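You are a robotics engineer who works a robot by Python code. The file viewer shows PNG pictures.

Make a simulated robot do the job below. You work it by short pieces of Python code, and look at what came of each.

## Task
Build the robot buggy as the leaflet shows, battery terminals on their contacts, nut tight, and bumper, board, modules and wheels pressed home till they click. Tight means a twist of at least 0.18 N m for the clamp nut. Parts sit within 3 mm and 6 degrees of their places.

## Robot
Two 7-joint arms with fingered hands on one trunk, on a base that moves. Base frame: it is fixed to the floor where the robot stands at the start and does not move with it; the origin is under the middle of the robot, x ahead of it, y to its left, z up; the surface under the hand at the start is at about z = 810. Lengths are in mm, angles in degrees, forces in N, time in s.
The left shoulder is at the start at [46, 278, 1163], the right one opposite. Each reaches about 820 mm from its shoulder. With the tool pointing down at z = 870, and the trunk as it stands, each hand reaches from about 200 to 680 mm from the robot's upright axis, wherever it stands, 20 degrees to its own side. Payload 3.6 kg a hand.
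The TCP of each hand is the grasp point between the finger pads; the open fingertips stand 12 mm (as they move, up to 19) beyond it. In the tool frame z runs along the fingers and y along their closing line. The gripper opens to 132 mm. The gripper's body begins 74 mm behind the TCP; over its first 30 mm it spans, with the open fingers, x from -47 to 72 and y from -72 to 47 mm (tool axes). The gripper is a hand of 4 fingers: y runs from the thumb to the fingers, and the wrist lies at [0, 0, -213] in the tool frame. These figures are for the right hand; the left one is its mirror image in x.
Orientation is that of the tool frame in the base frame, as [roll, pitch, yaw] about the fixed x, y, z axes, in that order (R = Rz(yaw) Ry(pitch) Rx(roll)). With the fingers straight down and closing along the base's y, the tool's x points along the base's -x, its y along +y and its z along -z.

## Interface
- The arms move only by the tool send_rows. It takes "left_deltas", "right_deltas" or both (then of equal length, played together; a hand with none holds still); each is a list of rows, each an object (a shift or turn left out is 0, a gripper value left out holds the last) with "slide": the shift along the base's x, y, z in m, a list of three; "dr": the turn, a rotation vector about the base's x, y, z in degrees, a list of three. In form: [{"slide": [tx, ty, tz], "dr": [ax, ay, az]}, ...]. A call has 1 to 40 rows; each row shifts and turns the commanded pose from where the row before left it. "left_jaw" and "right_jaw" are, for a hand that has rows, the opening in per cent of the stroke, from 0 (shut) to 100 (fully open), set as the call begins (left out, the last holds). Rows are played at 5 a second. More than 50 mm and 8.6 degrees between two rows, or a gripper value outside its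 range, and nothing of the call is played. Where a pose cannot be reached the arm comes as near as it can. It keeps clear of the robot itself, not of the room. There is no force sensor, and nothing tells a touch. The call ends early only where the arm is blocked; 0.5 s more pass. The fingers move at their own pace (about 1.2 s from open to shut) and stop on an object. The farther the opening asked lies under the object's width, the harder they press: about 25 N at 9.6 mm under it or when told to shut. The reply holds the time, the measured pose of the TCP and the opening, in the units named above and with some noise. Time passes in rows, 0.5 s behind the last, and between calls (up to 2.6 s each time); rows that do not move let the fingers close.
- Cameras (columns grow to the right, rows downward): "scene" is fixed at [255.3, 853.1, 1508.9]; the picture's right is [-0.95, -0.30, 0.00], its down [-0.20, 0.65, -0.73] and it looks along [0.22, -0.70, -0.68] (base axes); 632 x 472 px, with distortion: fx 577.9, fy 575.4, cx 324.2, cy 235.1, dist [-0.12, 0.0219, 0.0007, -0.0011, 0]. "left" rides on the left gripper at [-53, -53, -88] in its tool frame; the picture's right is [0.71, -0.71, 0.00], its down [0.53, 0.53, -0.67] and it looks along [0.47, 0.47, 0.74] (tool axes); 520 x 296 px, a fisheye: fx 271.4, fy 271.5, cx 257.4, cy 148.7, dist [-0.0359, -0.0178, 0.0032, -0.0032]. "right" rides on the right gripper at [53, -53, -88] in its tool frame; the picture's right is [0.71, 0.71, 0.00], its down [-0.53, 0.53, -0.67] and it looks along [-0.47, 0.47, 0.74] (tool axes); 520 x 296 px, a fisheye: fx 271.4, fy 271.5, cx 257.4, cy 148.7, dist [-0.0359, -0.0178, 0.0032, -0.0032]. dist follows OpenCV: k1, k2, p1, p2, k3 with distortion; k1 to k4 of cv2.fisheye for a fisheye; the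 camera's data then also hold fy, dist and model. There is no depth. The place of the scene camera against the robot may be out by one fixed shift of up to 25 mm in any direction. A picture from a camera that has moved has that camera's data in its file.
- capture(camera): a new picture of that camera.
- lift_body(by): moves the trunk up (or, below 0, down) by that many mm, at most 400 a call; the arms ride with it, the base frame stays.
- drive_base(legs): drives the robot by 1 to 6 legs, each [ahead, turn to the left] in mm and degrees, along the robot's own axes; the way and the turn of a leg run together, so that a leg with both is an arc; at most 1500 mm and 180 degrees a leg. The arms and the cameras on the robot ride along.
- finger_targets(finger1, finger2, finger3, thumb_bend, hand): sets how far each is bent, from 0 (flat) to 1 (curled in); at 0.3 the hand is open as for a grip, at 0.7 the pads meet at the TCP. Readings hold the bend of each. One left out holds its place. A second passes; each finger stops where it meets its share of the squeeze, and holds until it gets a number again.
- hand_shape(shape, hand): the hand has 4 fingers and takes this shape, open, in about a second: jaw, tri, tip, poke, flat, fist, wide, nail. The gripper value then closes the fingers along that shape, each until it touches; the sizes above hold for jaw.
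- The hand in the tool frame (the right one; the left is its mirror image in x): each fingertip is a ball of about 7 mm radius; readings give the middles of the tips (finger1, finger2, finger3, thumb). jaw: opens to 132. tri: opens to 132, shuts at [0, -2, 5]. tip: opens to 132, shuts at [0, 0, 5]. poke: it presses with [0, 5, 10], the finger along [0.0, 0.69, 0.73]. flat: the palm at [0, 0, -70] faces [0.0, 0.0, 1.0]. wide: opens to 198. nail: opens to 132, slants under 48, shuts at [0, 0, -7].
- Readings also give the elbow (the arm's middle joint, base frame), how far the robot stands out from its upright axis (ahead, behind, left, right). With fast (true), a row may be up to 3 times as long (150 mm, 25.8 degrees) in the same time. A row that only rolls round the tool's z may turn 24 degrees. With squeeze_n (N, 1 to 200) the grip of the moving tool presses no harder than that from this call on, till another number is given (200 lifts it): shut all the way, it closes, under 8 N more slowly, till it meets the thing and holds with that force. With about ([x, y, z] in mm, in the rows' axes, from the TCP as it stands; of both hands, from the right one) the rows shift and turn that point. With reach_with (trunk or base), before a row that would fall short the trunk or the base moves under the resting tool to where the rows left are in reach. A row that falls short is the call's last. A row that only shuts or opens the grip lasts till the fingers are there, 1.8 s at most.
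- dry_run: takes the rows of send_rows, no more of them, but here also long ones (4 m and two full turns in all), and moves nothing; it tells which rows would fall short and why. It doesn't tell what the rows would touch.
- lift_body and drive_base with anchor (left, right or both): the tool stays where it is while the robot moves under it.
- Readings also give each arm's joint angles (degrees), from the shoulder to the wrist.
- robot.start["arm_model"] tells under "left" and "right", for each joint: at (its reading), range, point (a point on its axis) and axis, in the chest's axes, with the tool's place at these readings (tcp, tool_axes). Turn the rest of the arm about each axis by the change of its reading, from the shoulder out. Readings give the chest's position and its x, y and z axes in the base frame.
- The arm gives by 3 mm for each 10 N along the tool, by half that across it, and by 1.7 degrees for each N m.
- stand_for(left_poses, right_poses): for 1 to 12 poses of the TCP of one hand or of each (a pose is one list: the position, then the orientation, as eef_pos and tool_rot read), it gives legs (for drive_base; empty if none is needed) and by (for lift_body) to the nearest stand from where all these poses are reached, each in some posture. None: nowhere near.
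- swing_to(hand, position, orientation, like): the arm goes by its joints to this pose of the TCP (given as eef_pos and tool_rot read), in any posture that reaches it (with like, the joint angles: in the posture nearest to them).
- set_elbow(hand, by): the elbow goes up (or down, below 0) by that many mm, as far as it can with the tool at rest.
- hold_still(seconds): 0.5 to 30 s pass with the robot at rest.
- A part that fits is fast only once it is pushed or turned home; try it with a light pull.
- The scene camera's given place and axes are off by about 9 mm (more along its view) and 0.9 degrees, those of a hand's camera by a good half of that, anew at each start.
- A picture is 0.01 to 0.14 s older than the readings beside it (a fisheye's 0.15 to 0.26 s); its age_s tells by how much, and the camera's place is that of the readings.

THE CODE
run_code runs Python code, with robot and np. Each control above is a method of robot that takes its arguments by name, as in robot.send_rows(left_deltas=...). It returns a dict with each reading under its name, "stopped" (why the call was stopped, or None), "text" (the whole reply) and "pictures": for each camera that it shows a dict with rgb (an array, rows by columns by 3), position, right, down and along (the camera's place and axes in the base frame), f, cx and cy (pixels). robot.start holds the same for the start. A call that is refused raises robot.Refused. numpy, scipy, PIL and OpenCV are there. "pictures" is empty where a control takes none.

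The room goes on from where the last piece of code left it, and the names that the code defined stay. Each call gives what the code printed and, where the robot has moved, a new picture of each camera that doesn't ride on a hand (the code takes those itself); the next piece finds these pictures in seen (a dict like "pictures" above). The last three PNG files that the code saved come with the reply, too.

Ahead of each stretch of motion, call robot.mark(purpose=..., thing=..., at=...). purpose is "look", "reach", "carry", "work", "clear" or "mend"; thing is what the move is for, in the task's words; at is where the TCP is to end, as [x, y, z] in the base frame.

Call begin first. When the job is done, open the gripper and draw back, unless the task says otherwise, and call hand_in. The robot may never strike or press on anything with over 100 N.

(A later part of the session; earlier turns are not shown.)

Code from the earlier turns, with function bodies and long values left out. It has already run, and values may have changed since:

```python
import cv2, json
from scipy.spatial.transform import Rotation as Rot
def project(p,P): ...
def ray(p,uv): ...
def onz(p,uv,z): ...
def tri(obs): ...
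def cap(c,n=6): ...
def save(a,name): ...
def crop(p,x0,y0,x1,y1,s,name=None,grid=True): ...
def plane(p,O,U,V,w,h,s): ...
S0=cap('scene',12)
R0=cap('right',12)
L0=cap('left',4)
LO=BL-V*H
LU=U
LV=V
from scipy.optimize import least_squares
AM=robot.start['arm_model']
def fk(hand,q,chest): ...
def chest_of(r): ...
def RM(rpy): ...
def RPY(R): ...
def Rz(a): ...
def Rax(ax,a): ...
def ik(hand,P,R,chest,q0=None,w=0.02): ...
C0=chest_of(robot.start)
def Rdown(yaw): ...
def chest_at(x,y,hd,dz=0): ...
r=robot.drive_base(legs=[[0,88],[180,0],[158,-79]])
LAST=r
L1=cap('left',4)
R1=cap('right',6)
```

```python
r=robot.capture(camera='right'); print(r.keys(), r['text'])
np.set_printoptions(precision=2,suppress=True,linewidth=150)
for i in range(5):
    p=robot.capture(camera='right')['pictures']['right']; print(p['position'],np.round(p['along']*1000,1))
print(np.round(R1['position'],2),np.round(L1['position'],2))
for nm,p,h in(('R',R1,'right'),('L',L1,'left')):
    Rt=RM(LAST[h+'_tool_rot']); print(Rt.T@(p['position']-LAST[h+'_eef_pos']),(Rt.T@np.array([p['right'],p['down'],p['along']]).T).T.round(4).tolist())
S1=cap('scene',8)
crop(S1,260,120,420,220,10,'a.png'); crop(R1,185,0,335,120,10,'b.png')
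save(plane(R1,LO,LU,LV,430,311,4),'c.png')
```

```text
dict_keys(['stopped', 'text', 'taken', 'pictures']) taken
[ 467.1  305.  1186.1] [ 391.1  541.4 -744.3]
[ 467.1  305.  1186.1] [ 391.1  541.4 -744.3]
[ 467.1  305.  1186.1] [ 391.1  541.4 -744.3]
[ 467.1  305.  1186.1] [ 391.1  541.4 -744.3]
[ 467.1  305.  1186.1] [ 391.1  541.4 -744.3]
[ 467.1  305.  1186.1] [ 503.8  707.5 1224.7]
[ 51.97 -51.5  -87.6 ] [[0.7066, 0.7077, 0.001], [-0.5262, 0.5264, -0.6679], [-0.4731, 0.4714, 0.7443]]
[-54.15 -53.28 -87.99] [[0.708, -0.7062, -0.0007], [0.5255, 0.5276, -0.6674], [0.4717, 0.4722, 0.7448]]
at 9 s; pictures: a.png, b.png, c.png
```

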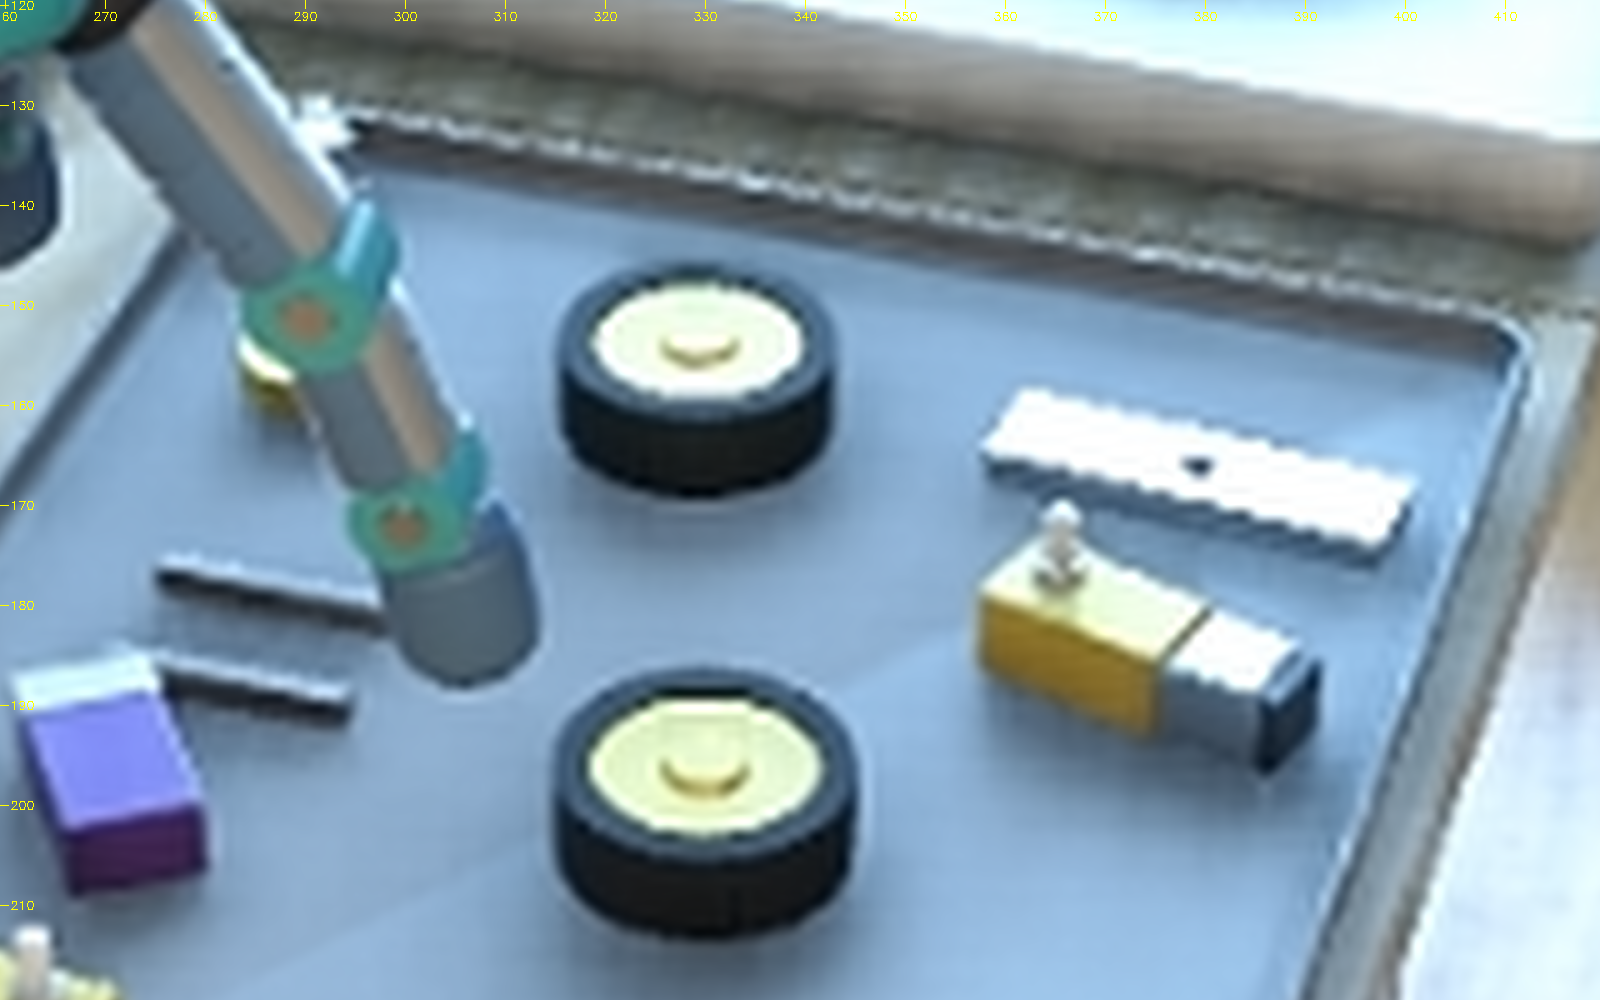

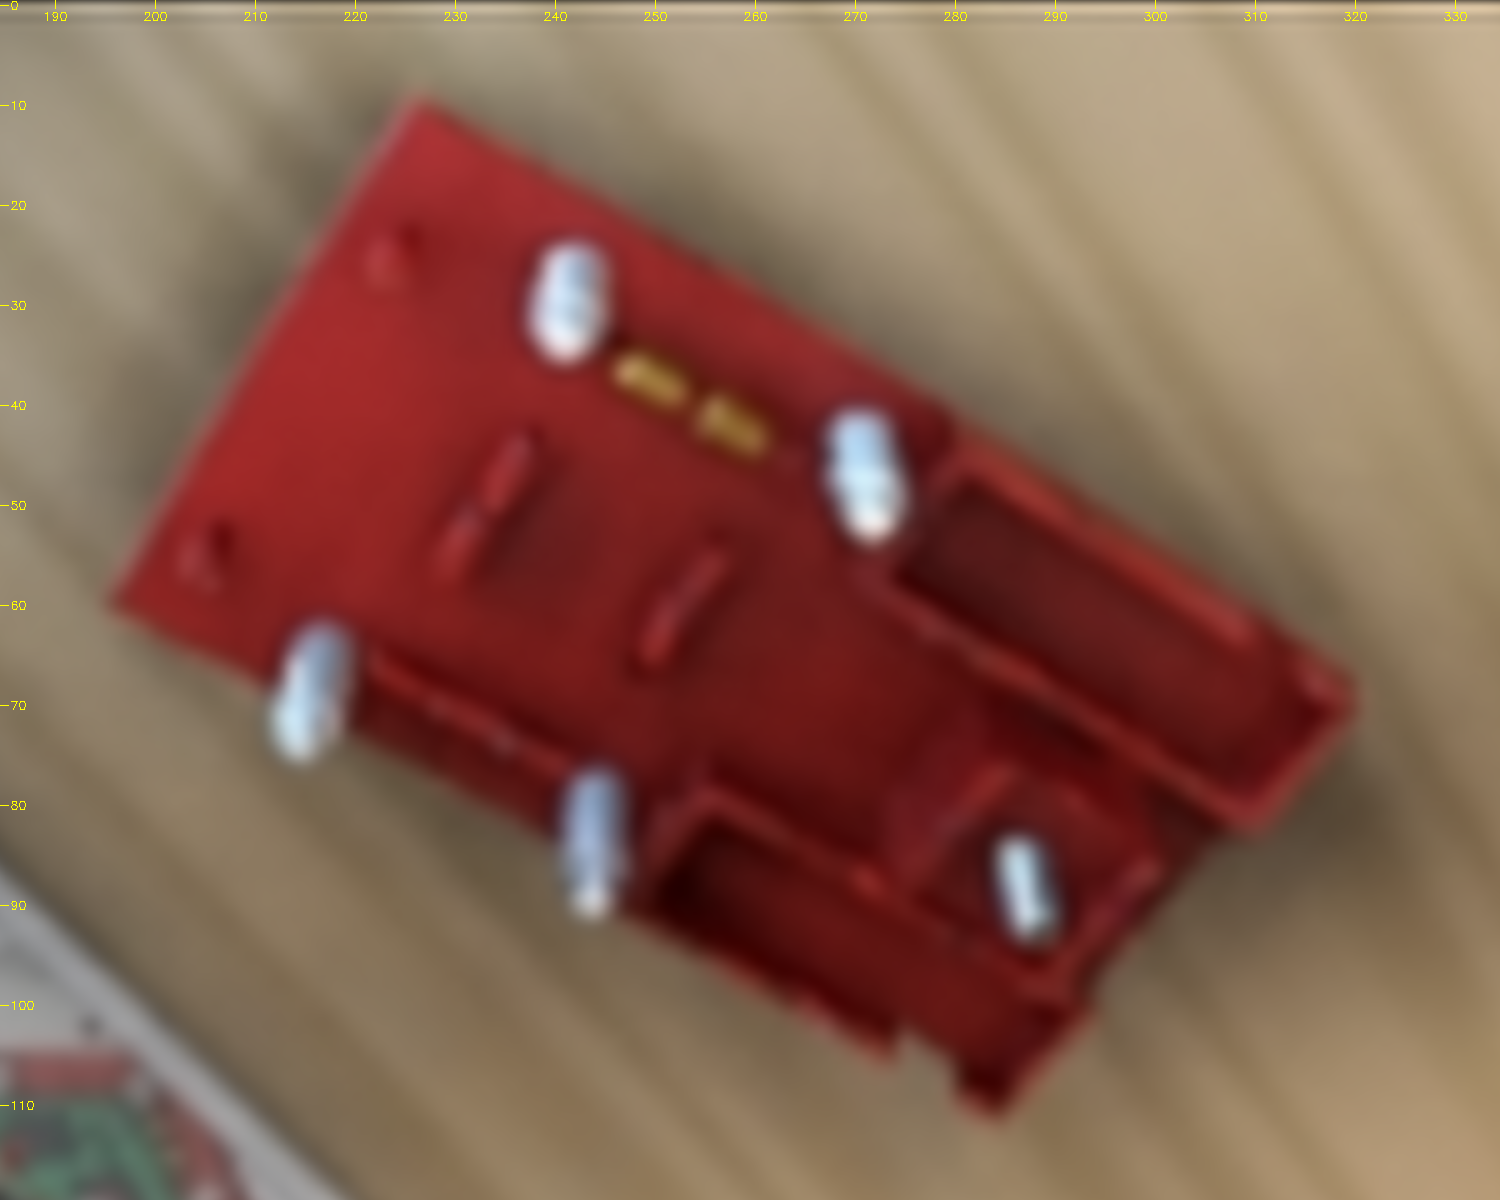

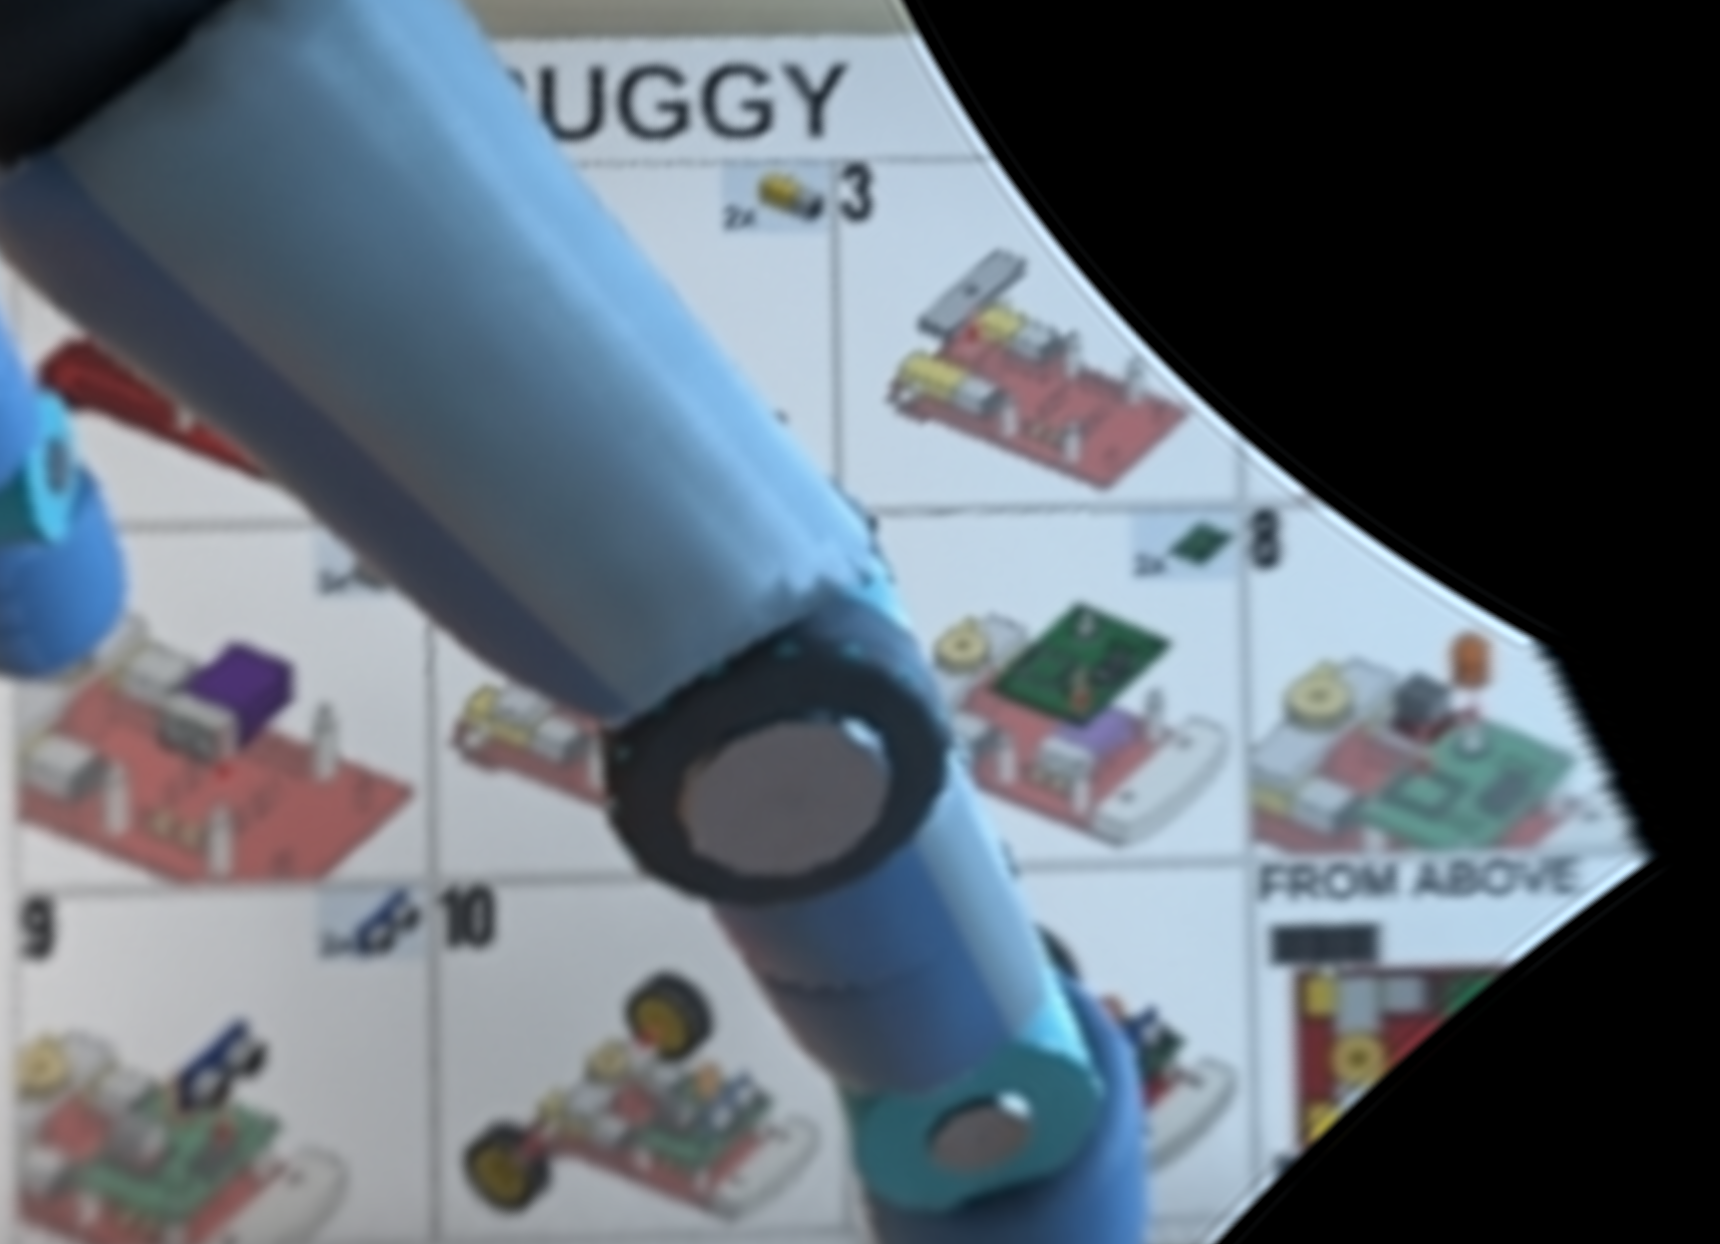

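```python
from scipy.spatial.transform import Slerp
def _mount(h):
    s=1 if h=='right' else -1
    al=np.array([-s*0.4725,0.4725,0.7440]); al/=np.linalg.norm(al)
    ri=np.array([1,s,0])/np.sqrt(2); dn=np.cross(al,ri)
    return np.array([s*53.,-53,-88]),np.array([ri,dn,al]).T
MNT={h:_mount(h) for h in('left','right')}
def orth(M):
    u,s,v=np.linalg.svd(M); return u@v
def tool_from_cam(p,h):
    Rc=orth(np.array([p['right'],p['down'],p['along']]).T); Rt=Rc@MNT[h][1].T
    return p['position']-Rt@MNT[h][0],Rt
CMD={h:(np.array(LAST[h+'_eef_pos'],float),RM(LAST[h+'_tool_rot'])) for h in('left','right')}
CMD['left']=(CMD['left'][0],Rdown(9)); CMD['right']=(CMD['right'][0],Rdown(9))
V={}; LOG=[]
def look(h,name,n=5):
    p=cap(h,n); p['hand']=h
    if h!='scene':
        p['tool']=tool_from_cam(p,h); p['read']=(np.array(LAST[h+'_eef_pos']),RM(LAST[h+'_tool_rot'])); p['tips']=np.array(LAST[h+'_fingertips'])
    V[name]=p; return p
V.update(S0=S0,S1=S1)
for nm,p,h in(('R0',R0,'right'),('R1',R1,'right'),('L0',L0,'left'),('L1',L1,'left')):
    p['hand']=h; p['tool']=tool_from_cam(p,h); V[nm]=p
def _path(start,wps):
    Ps=[start[0]]+[np.array(w[0],float) for w in wps]; Rs=[start[1]]+[w[1] for w in wps]
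    return Ps,Rs
def _cost(Ps,Rs,v,w):
    return np.array([max(np.linalg.norm(Ps[i+1]-Ps[i])/v,np.degrees(Rot.from_matrix(Rs[i+1]@Rs[i].T).magnitude())/w,1e-3) for i in range(len(Ps)-1)])
def _prof(n,ease):
    if not ease or n<4: return np.arange(1,n+1)/n
    k=np.minimum(np.minimum(np.arange(n)+1,n-np.arange(n)-0.3)/2.5,1); return np.cumsum(k)/k.sum()
def plan(left=None,right=None,v=35,w=7,n=None,ease=True):
    paths={h:_path(CMD[h],x) for h,x in(('left',left),('right',right)) if x}
    cs={h:_cost(*paths[h],v,w) for h in paths}
    if n is None:
        T=max(c.sum() for c in cs.values()); n=int(np.ceil(T-1e-6))
        if ease and n>=3: n+=2
        n=max(n,1)
    s=_prof(n,ease); out={}; poses={}
    for h,(Ps,Rs) in paths.items():
        k=np.r_[0,np.cumsum(cs[h])]; k/=k[-1]
        ss=np.clip(s,0,1); P=np.stack([np.interp(ss,k,np.array(Ps)[:,j]) for j in range(3)],1)
        R=Slerp(k,Rot.from_matrix(np.array(Rs)))(ss).as_matrix()
        pp,rp=CMD[h]; rows=[]
        for i in range(n):
            rows.append({'slide':((P[i]-pp)/1000).tolist(),'dr':np.degrees(Rot.from_matrix(R[i]@rp.T).as_rotvec()).tolist()}); pp,rp=P[i],R[i]
        out[h]=rows; poses[h]=(P,R)
    return out,poses
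def show(r,hs=('left','right')):
    for h in hs:
        P=np.array(r[h+'_eef_pos']); R=RM(r[h+'_tool_rot'])
        print(f"{h}: pos {P} err {P-CMD[h][0]} rot err {np.degrees(Rot.from_matrix(R@CMD[h][1].T).as_rotvec())} open {r[h+'_opening']} bend {r[h+'_bend']} q {r[h+'_joint angles']}")
    if r['stopped']: print('STOPPED',r['stopped'])
def go(left=None,right=None,v=35,w=7,n=None,ease=True,hold=0,dry=False,quiet=False,**kw):
    global LAST
    rows,poses=plan(left,right,v,w,n,ease)
    for h in rows: rows[h]+= [{'slide':[0,0,0]}]*hold
    N=len(next(iter(rows.values())))
    if dry:
        r=robot.dry_run(**{h+'_deltas':rows[h][:40] for h in rows}); print(N,'rows;',r['text']); return r
    for i0 in range(0,N,40):
        r=robot.send_rows(**{h+'_deltas':rows[h][i0:i0+40] for h in rows},**(kw if i0==0 else {}))
        LAST=r; LOG.append(r)
        if r['stopped']: break
    if r['stopped']:
        print(r['text'])
        for h in rows: CMD[h]=(np.array(r[h+'_eef_pos'],float),RM(r[h+'_tool_rot']))
    else:
        for h in rows: CMD[h]=(poses[h][0][-1],poses[h][1][-1])
    if not quiet: show(r,list(rows))
    return r
def do(f,**kw):
    global LAST
    LAST=f(**kw); LOG.append(LAST)
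    if LAST['stopped']: print('STOPPED',LAST['stopped'])
    return LAST
def full(p,name,s=3): crop(p,0,0,p['rgb'].shape[1],p['rgb'].shape[0],s,name)
robot.mark(purpose='reach',thing='motor',at=[585,165,905])
go(left=[((540,560,1040),Rdown(0))],right=[((550,250,1000),Rdown(2))],dry=True)
go(left=[((540,560,1040),Rdown(0))],right=[((550,250,1000),Rdown(2))])
print(LAST['pictures'].keys())
for h,nm in(('left','L2'),('right','R2')):
    p=look(h,nm); print(p['tool'][0]-p['read'][0], np.degrees(Rot.from_matrix(p['tool'][1]@p['read'][1].T).as_rotvec()))
full(V['L2'],'a.png'); full(V['R2'],'b.png')
```

```text
9 rows; every row is in reach
left fingertips at the last pose, as now bent (base frame): [[613.0, 560.0, 1037.0], [540.0, 633.0, 1037.0], [467.0, 560.0, 1037.0], [540.0, 487.0, 1037.0]]
right fingertips at the last pose, as now bent (base frame): [[479.0, 247.0, 996.0], [548.0, 322.0, 996.0], [622.0, 253.0, 996.0], [553.0, 177.0, 996.0]]
left: pos [ 538.7  561.1 1040.9] err [-1.3  1.1  0.9] rot err [0.1 0.2 0.1] open 131.6 bend [0.3, 0.3, 0.3, 0.3] q [88.6, 51.8, -65.1, 95.0, -81.9, 98.4, -36.3]
right: pos [ 550.2  249.  1003. ] err [ 0.2 -1.   3. ] rot err [ 0.19  0.21 -0.1 ] open 131.8 bend [0.3, 0.3, 0.3, 0.3] q [84.3, 43.4, -63.2, 101.6, 92.9, -97.7, -7.7]
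dict_keys([])
[ 0.91 -1.63 -0.15] [-0.12 -0.01  0.01]
[ 0.56  2.06 -1.96] [-0.11 -0.05  0.01]
at 12 s; pictures: scene, a.png, b.png
```

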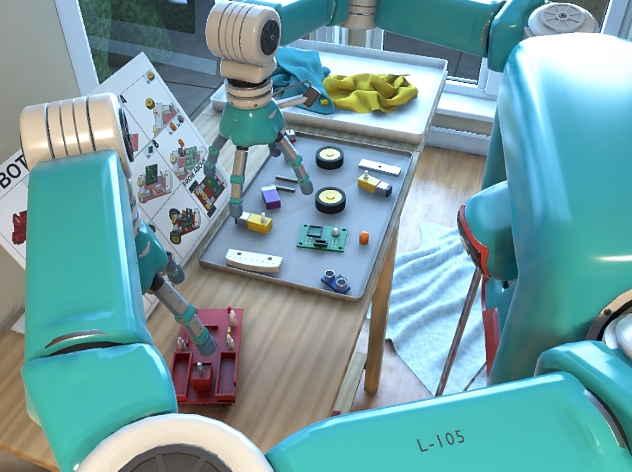

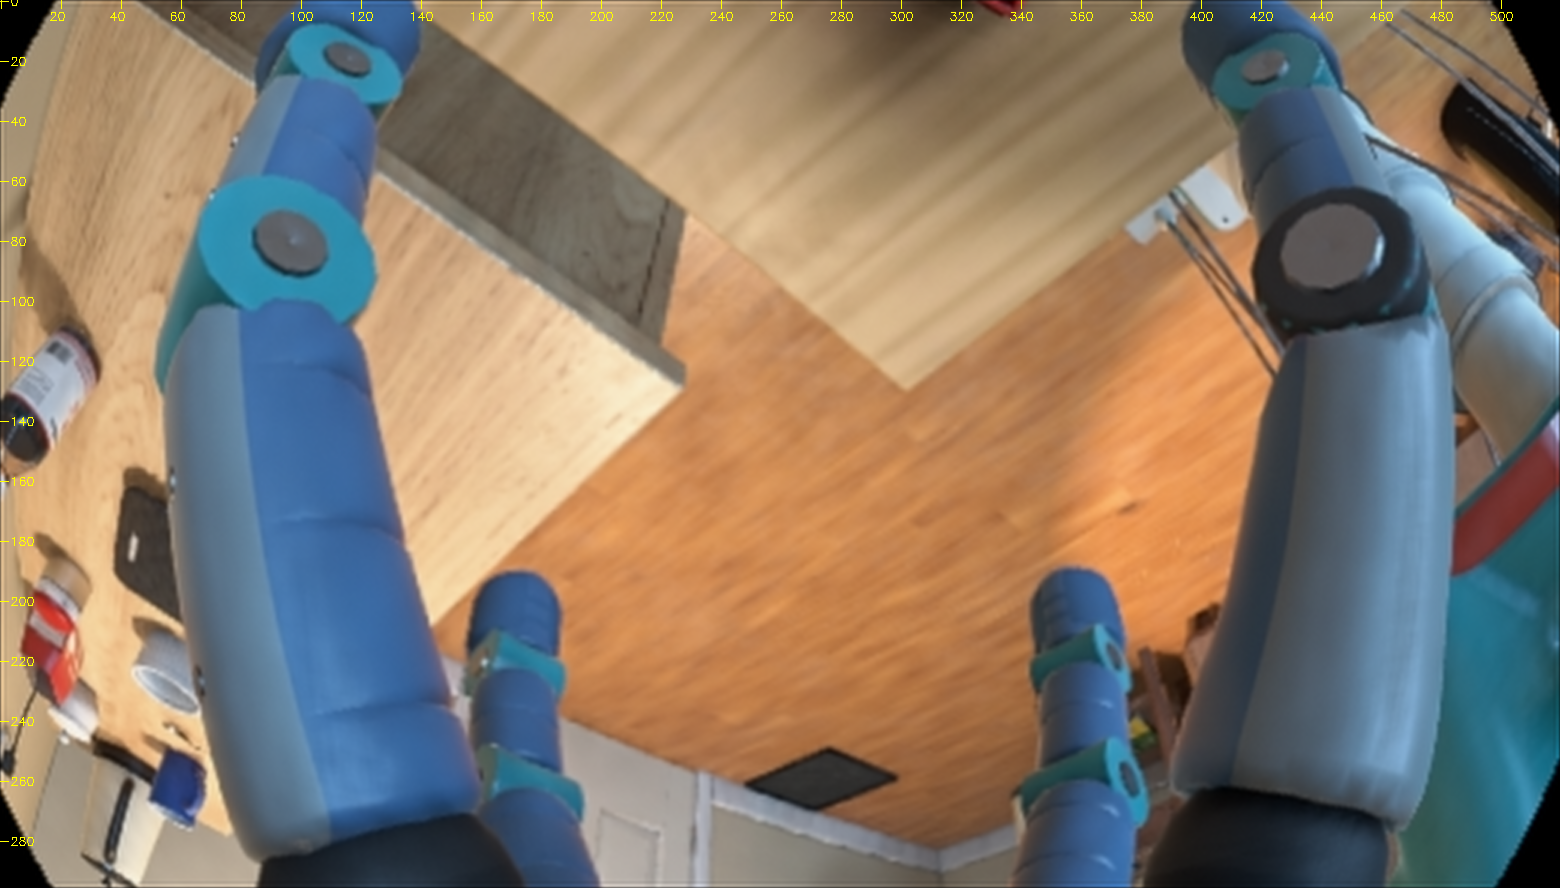

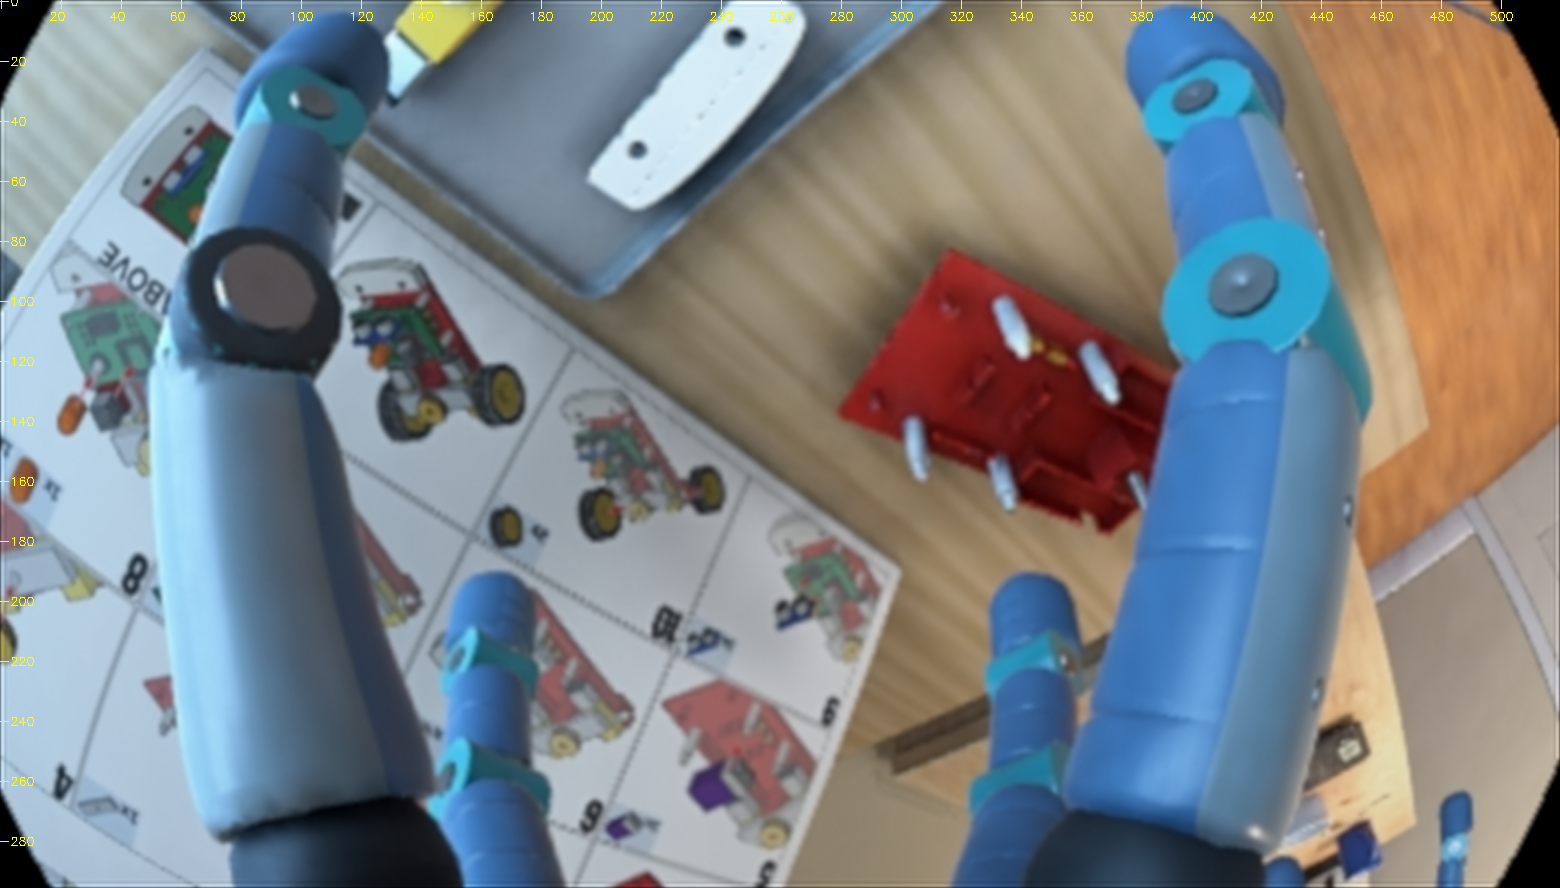

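```python
do(robot.hand_shape,shape='tip',hand='right'); print(LAST['right_fingertips'],LAST['right_bend'],LAST['right_opening'],LAST['right_eef_pos'],LAST['left_eef_pos'])
do(robot.hand_shape,shape='tip',hand='left'); print(LAST['left_fingertips'],LAST['left_bend'],LAST['left_opening'],LAST['right_eef_pos'],LAST['left_eef_pos'])
go(left=[((555,450,915),Rdown(0))],right=[((580,160,900),Rdown(-5))],left_jaw=35,right_jaw=35)
print(LAST['right_fingertips'],LAST['left_fingertips'])
for h,nm in(('left','L3'),('right','R3')):
    p=look(h,nm); print(p['tool'][0]-p['read'][0], np.degrees(Rot.from_matrix(p['tool'][1]@p['read'][1].T).as_rotvec()))
full(V['L3'],'a.png'); full(V['R3'],'b.png')
```

```text
[[94.0, -0.6, -6.9], [1.3, 71.9, 5.3], [-93.6, 0.0, -7.1], [0.6, -72.8, 4.6]] [0.08, 0.3, 0.08, 0.23] 131.9 [550.2, 248.7, 1003.0] [539.6, 558.7, 1041.2]
[[-92.8, 0.4, -7.1], [0.2, 72.8, 5.1], [95.3, 0.3, -8.0], [0.1, -72.5, 5.4]] [0.09, 0.3, 0.06, 0.22] 131.6 [550.2, 248.7, 1003.0] [539.6, 558.6, 1041.1]
left: pos [555.7 449.2 916.1] err [ 0.7 -0.8  1.1] rot err [0.2 0.2 0.1] open 48.3 bend [0.05, 0.59, 0.07, 0.54] q [83.2, 31.9, -73.2, 86.9, -93.3, 88.0, -27.9]
right: pos [580.2 160.2 901.1] err [0.2 0.2 1.1] rot err [-0.29  0.13  0.3 ] open 47.6 bend [0.05, 0.6, 0.05, 0.54] q [70.2, 53.8, -66.5, 103.6, 83.5, -88.7, -13.2]
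[[95.9, 0.3, -9.9], [0.5, 24.6, 4.3], [-96.7, -0.2, -8.8], [-0.3, -31.9, 5.4]] [[-96.2, -0.1, -8.9], [-0.7, 25.5, 4.2], [94.0, 0.5, -7.1], [0.1, -31.8, 3.4]]
[ 0.33 -0.52  0.31] [-0.15 -0.02 -0.  ]
[ 1.47  0.62 -1.21] [-0.01  0.13  0.01]
at 16 s; pictures: scene, a.png, b.png
```

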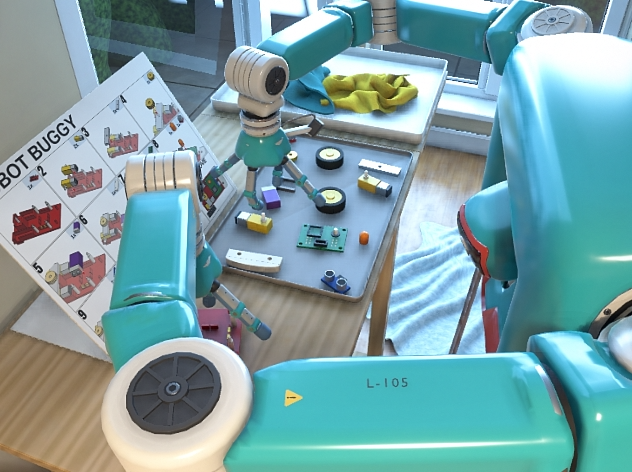

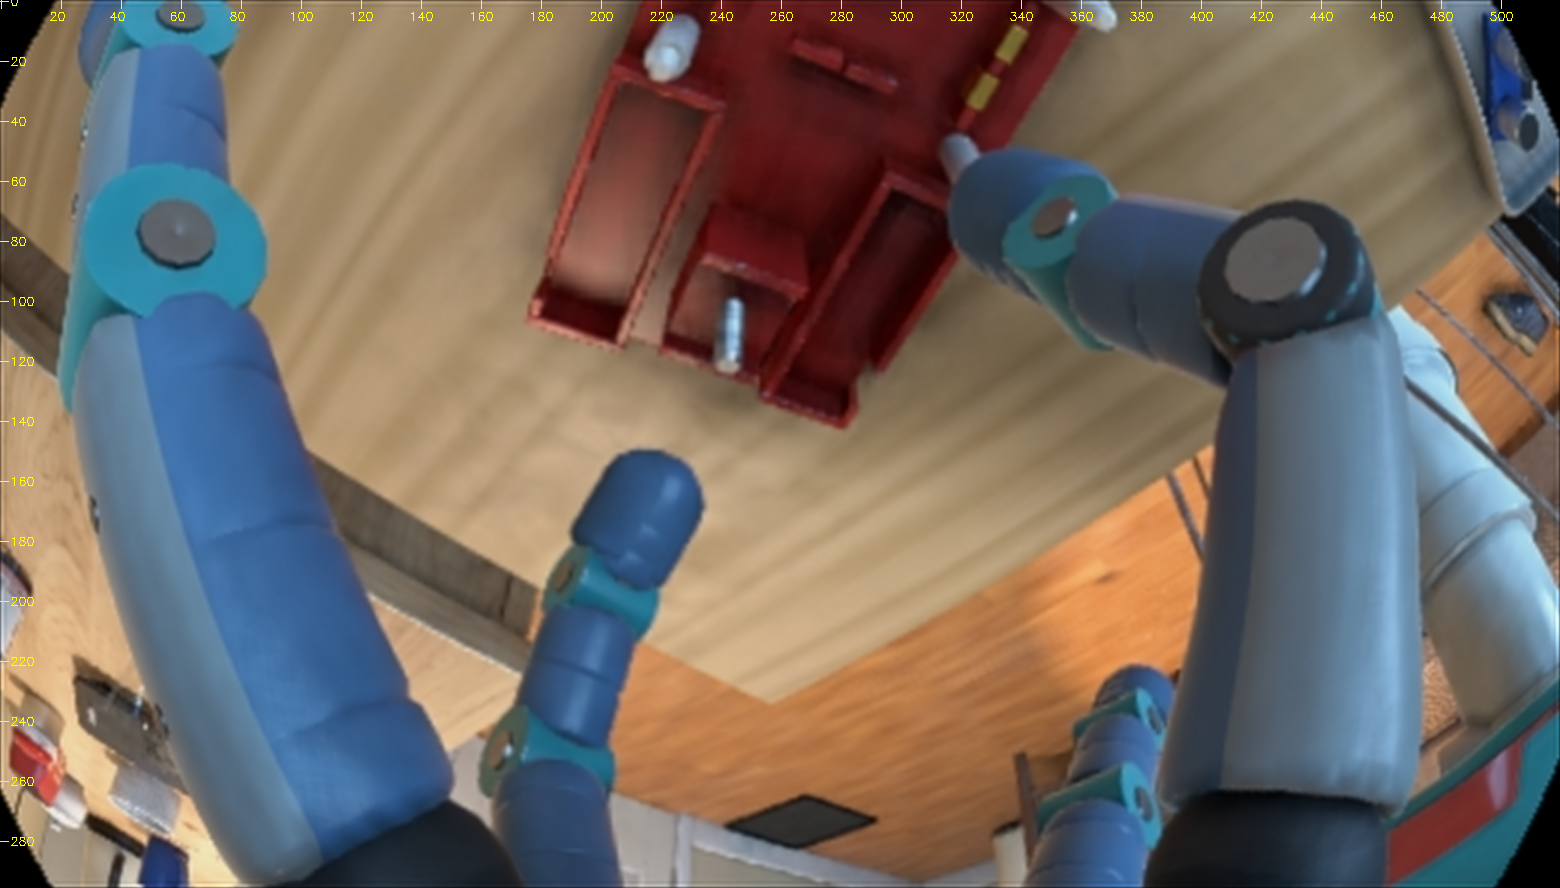

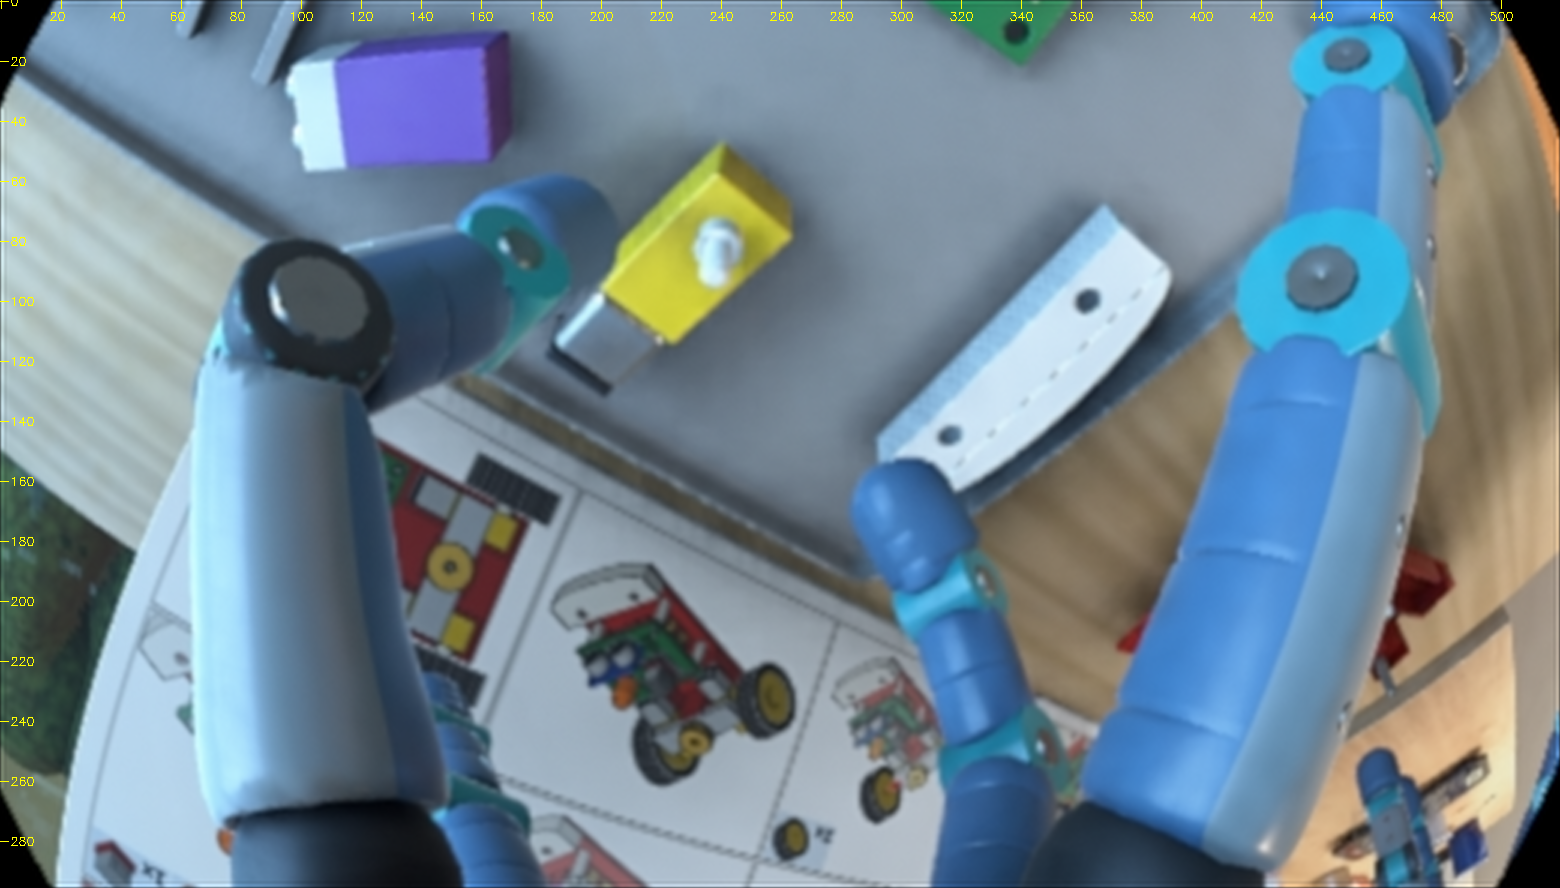

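```python
CAL={'left':np.zeros(6),'right':np.zeros(6),'scene':np.zeros(6)}
def camof(p,cal=None,tool=None):
    h=p.get('hand','scene'); c=CAL[h] if cal is None else cal
    q={k:p[k] for k in('f','fy','cx','cy','dist','model','rgb')}
    if h=='scene':
        Rc=Rot.from_rotvec(np.radians(c[3:])).as_matrix()@orth(np.array([p['right'],p['down'],p['along']]).T); pos=p['position']+c[:3]
    else:
        P,R=tool if tool is not None else p.get('tool2',p['tool'])
        Rc=R@Rot.from_rotvec(np.radians(c[3:])).as_matrix()@MNT[h][1]; pos=P+R@(MNT[h][0]+c[:3])
    q.update(position=pos,right=Rc[:,0],down=Rc[:,1],along=Rc[:,2]); return q
ID=(np.zeros(3),np.eye(3))
def sphere_pts(cam,C,r):
    d=C-cam['position']; D=np.linalg.norm(d); d/=D
    a=np.cross(d,[0.3,0.5,0.8]);a/=np.linalg.norm(a);b=np.cross(d,a); t=np.linspace(0,2*np.pi,60)
    al=np.arcsin(r/D)
    return project(cam,cam['position']+np.cos(al)*d+np.sin(al)*(np.cos(t)[:,None]*a+np.sin(t)[:,None]*b))
def draw(a,box,s,pl,col=(0,255,0),closed=False):
    q=((np.asarray(pl)-np.array(box[:2])+0.5)*s-0.5)
    if len(q)==1: cv2.circle(a,tuple(int(round(x)) for x in q[0]),3,col,1,cv2.LINE_AA)
    else: cv2.polylines(a,[np.round(q*16).astype(np.int32)],closed,col,1,cv2.LINE_AA,4)
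V['R0']['tips']=V['R1']['tips']=V['R2']['tips']; V['L0']['tips']=V['L1']['tips']=V['L2']['tips']
def tipview(names,fn):
    out=[]
    for nm in names:
        p=V[nm]; a=crop(p,0,0,520,296,3,grid=True); c=camof(p,tool=ID)
        for T in p['tips']: draw(a,(0,0),3,sphere_pts(c,T,7))
        out.append(a)
    save(np.vstack(out),fn)
tipview(['R2','R3'],'a.png'); tipview(['L2','L3'],'b.png')
```

```text
at 16 s; pictures: a.png, b.png
```

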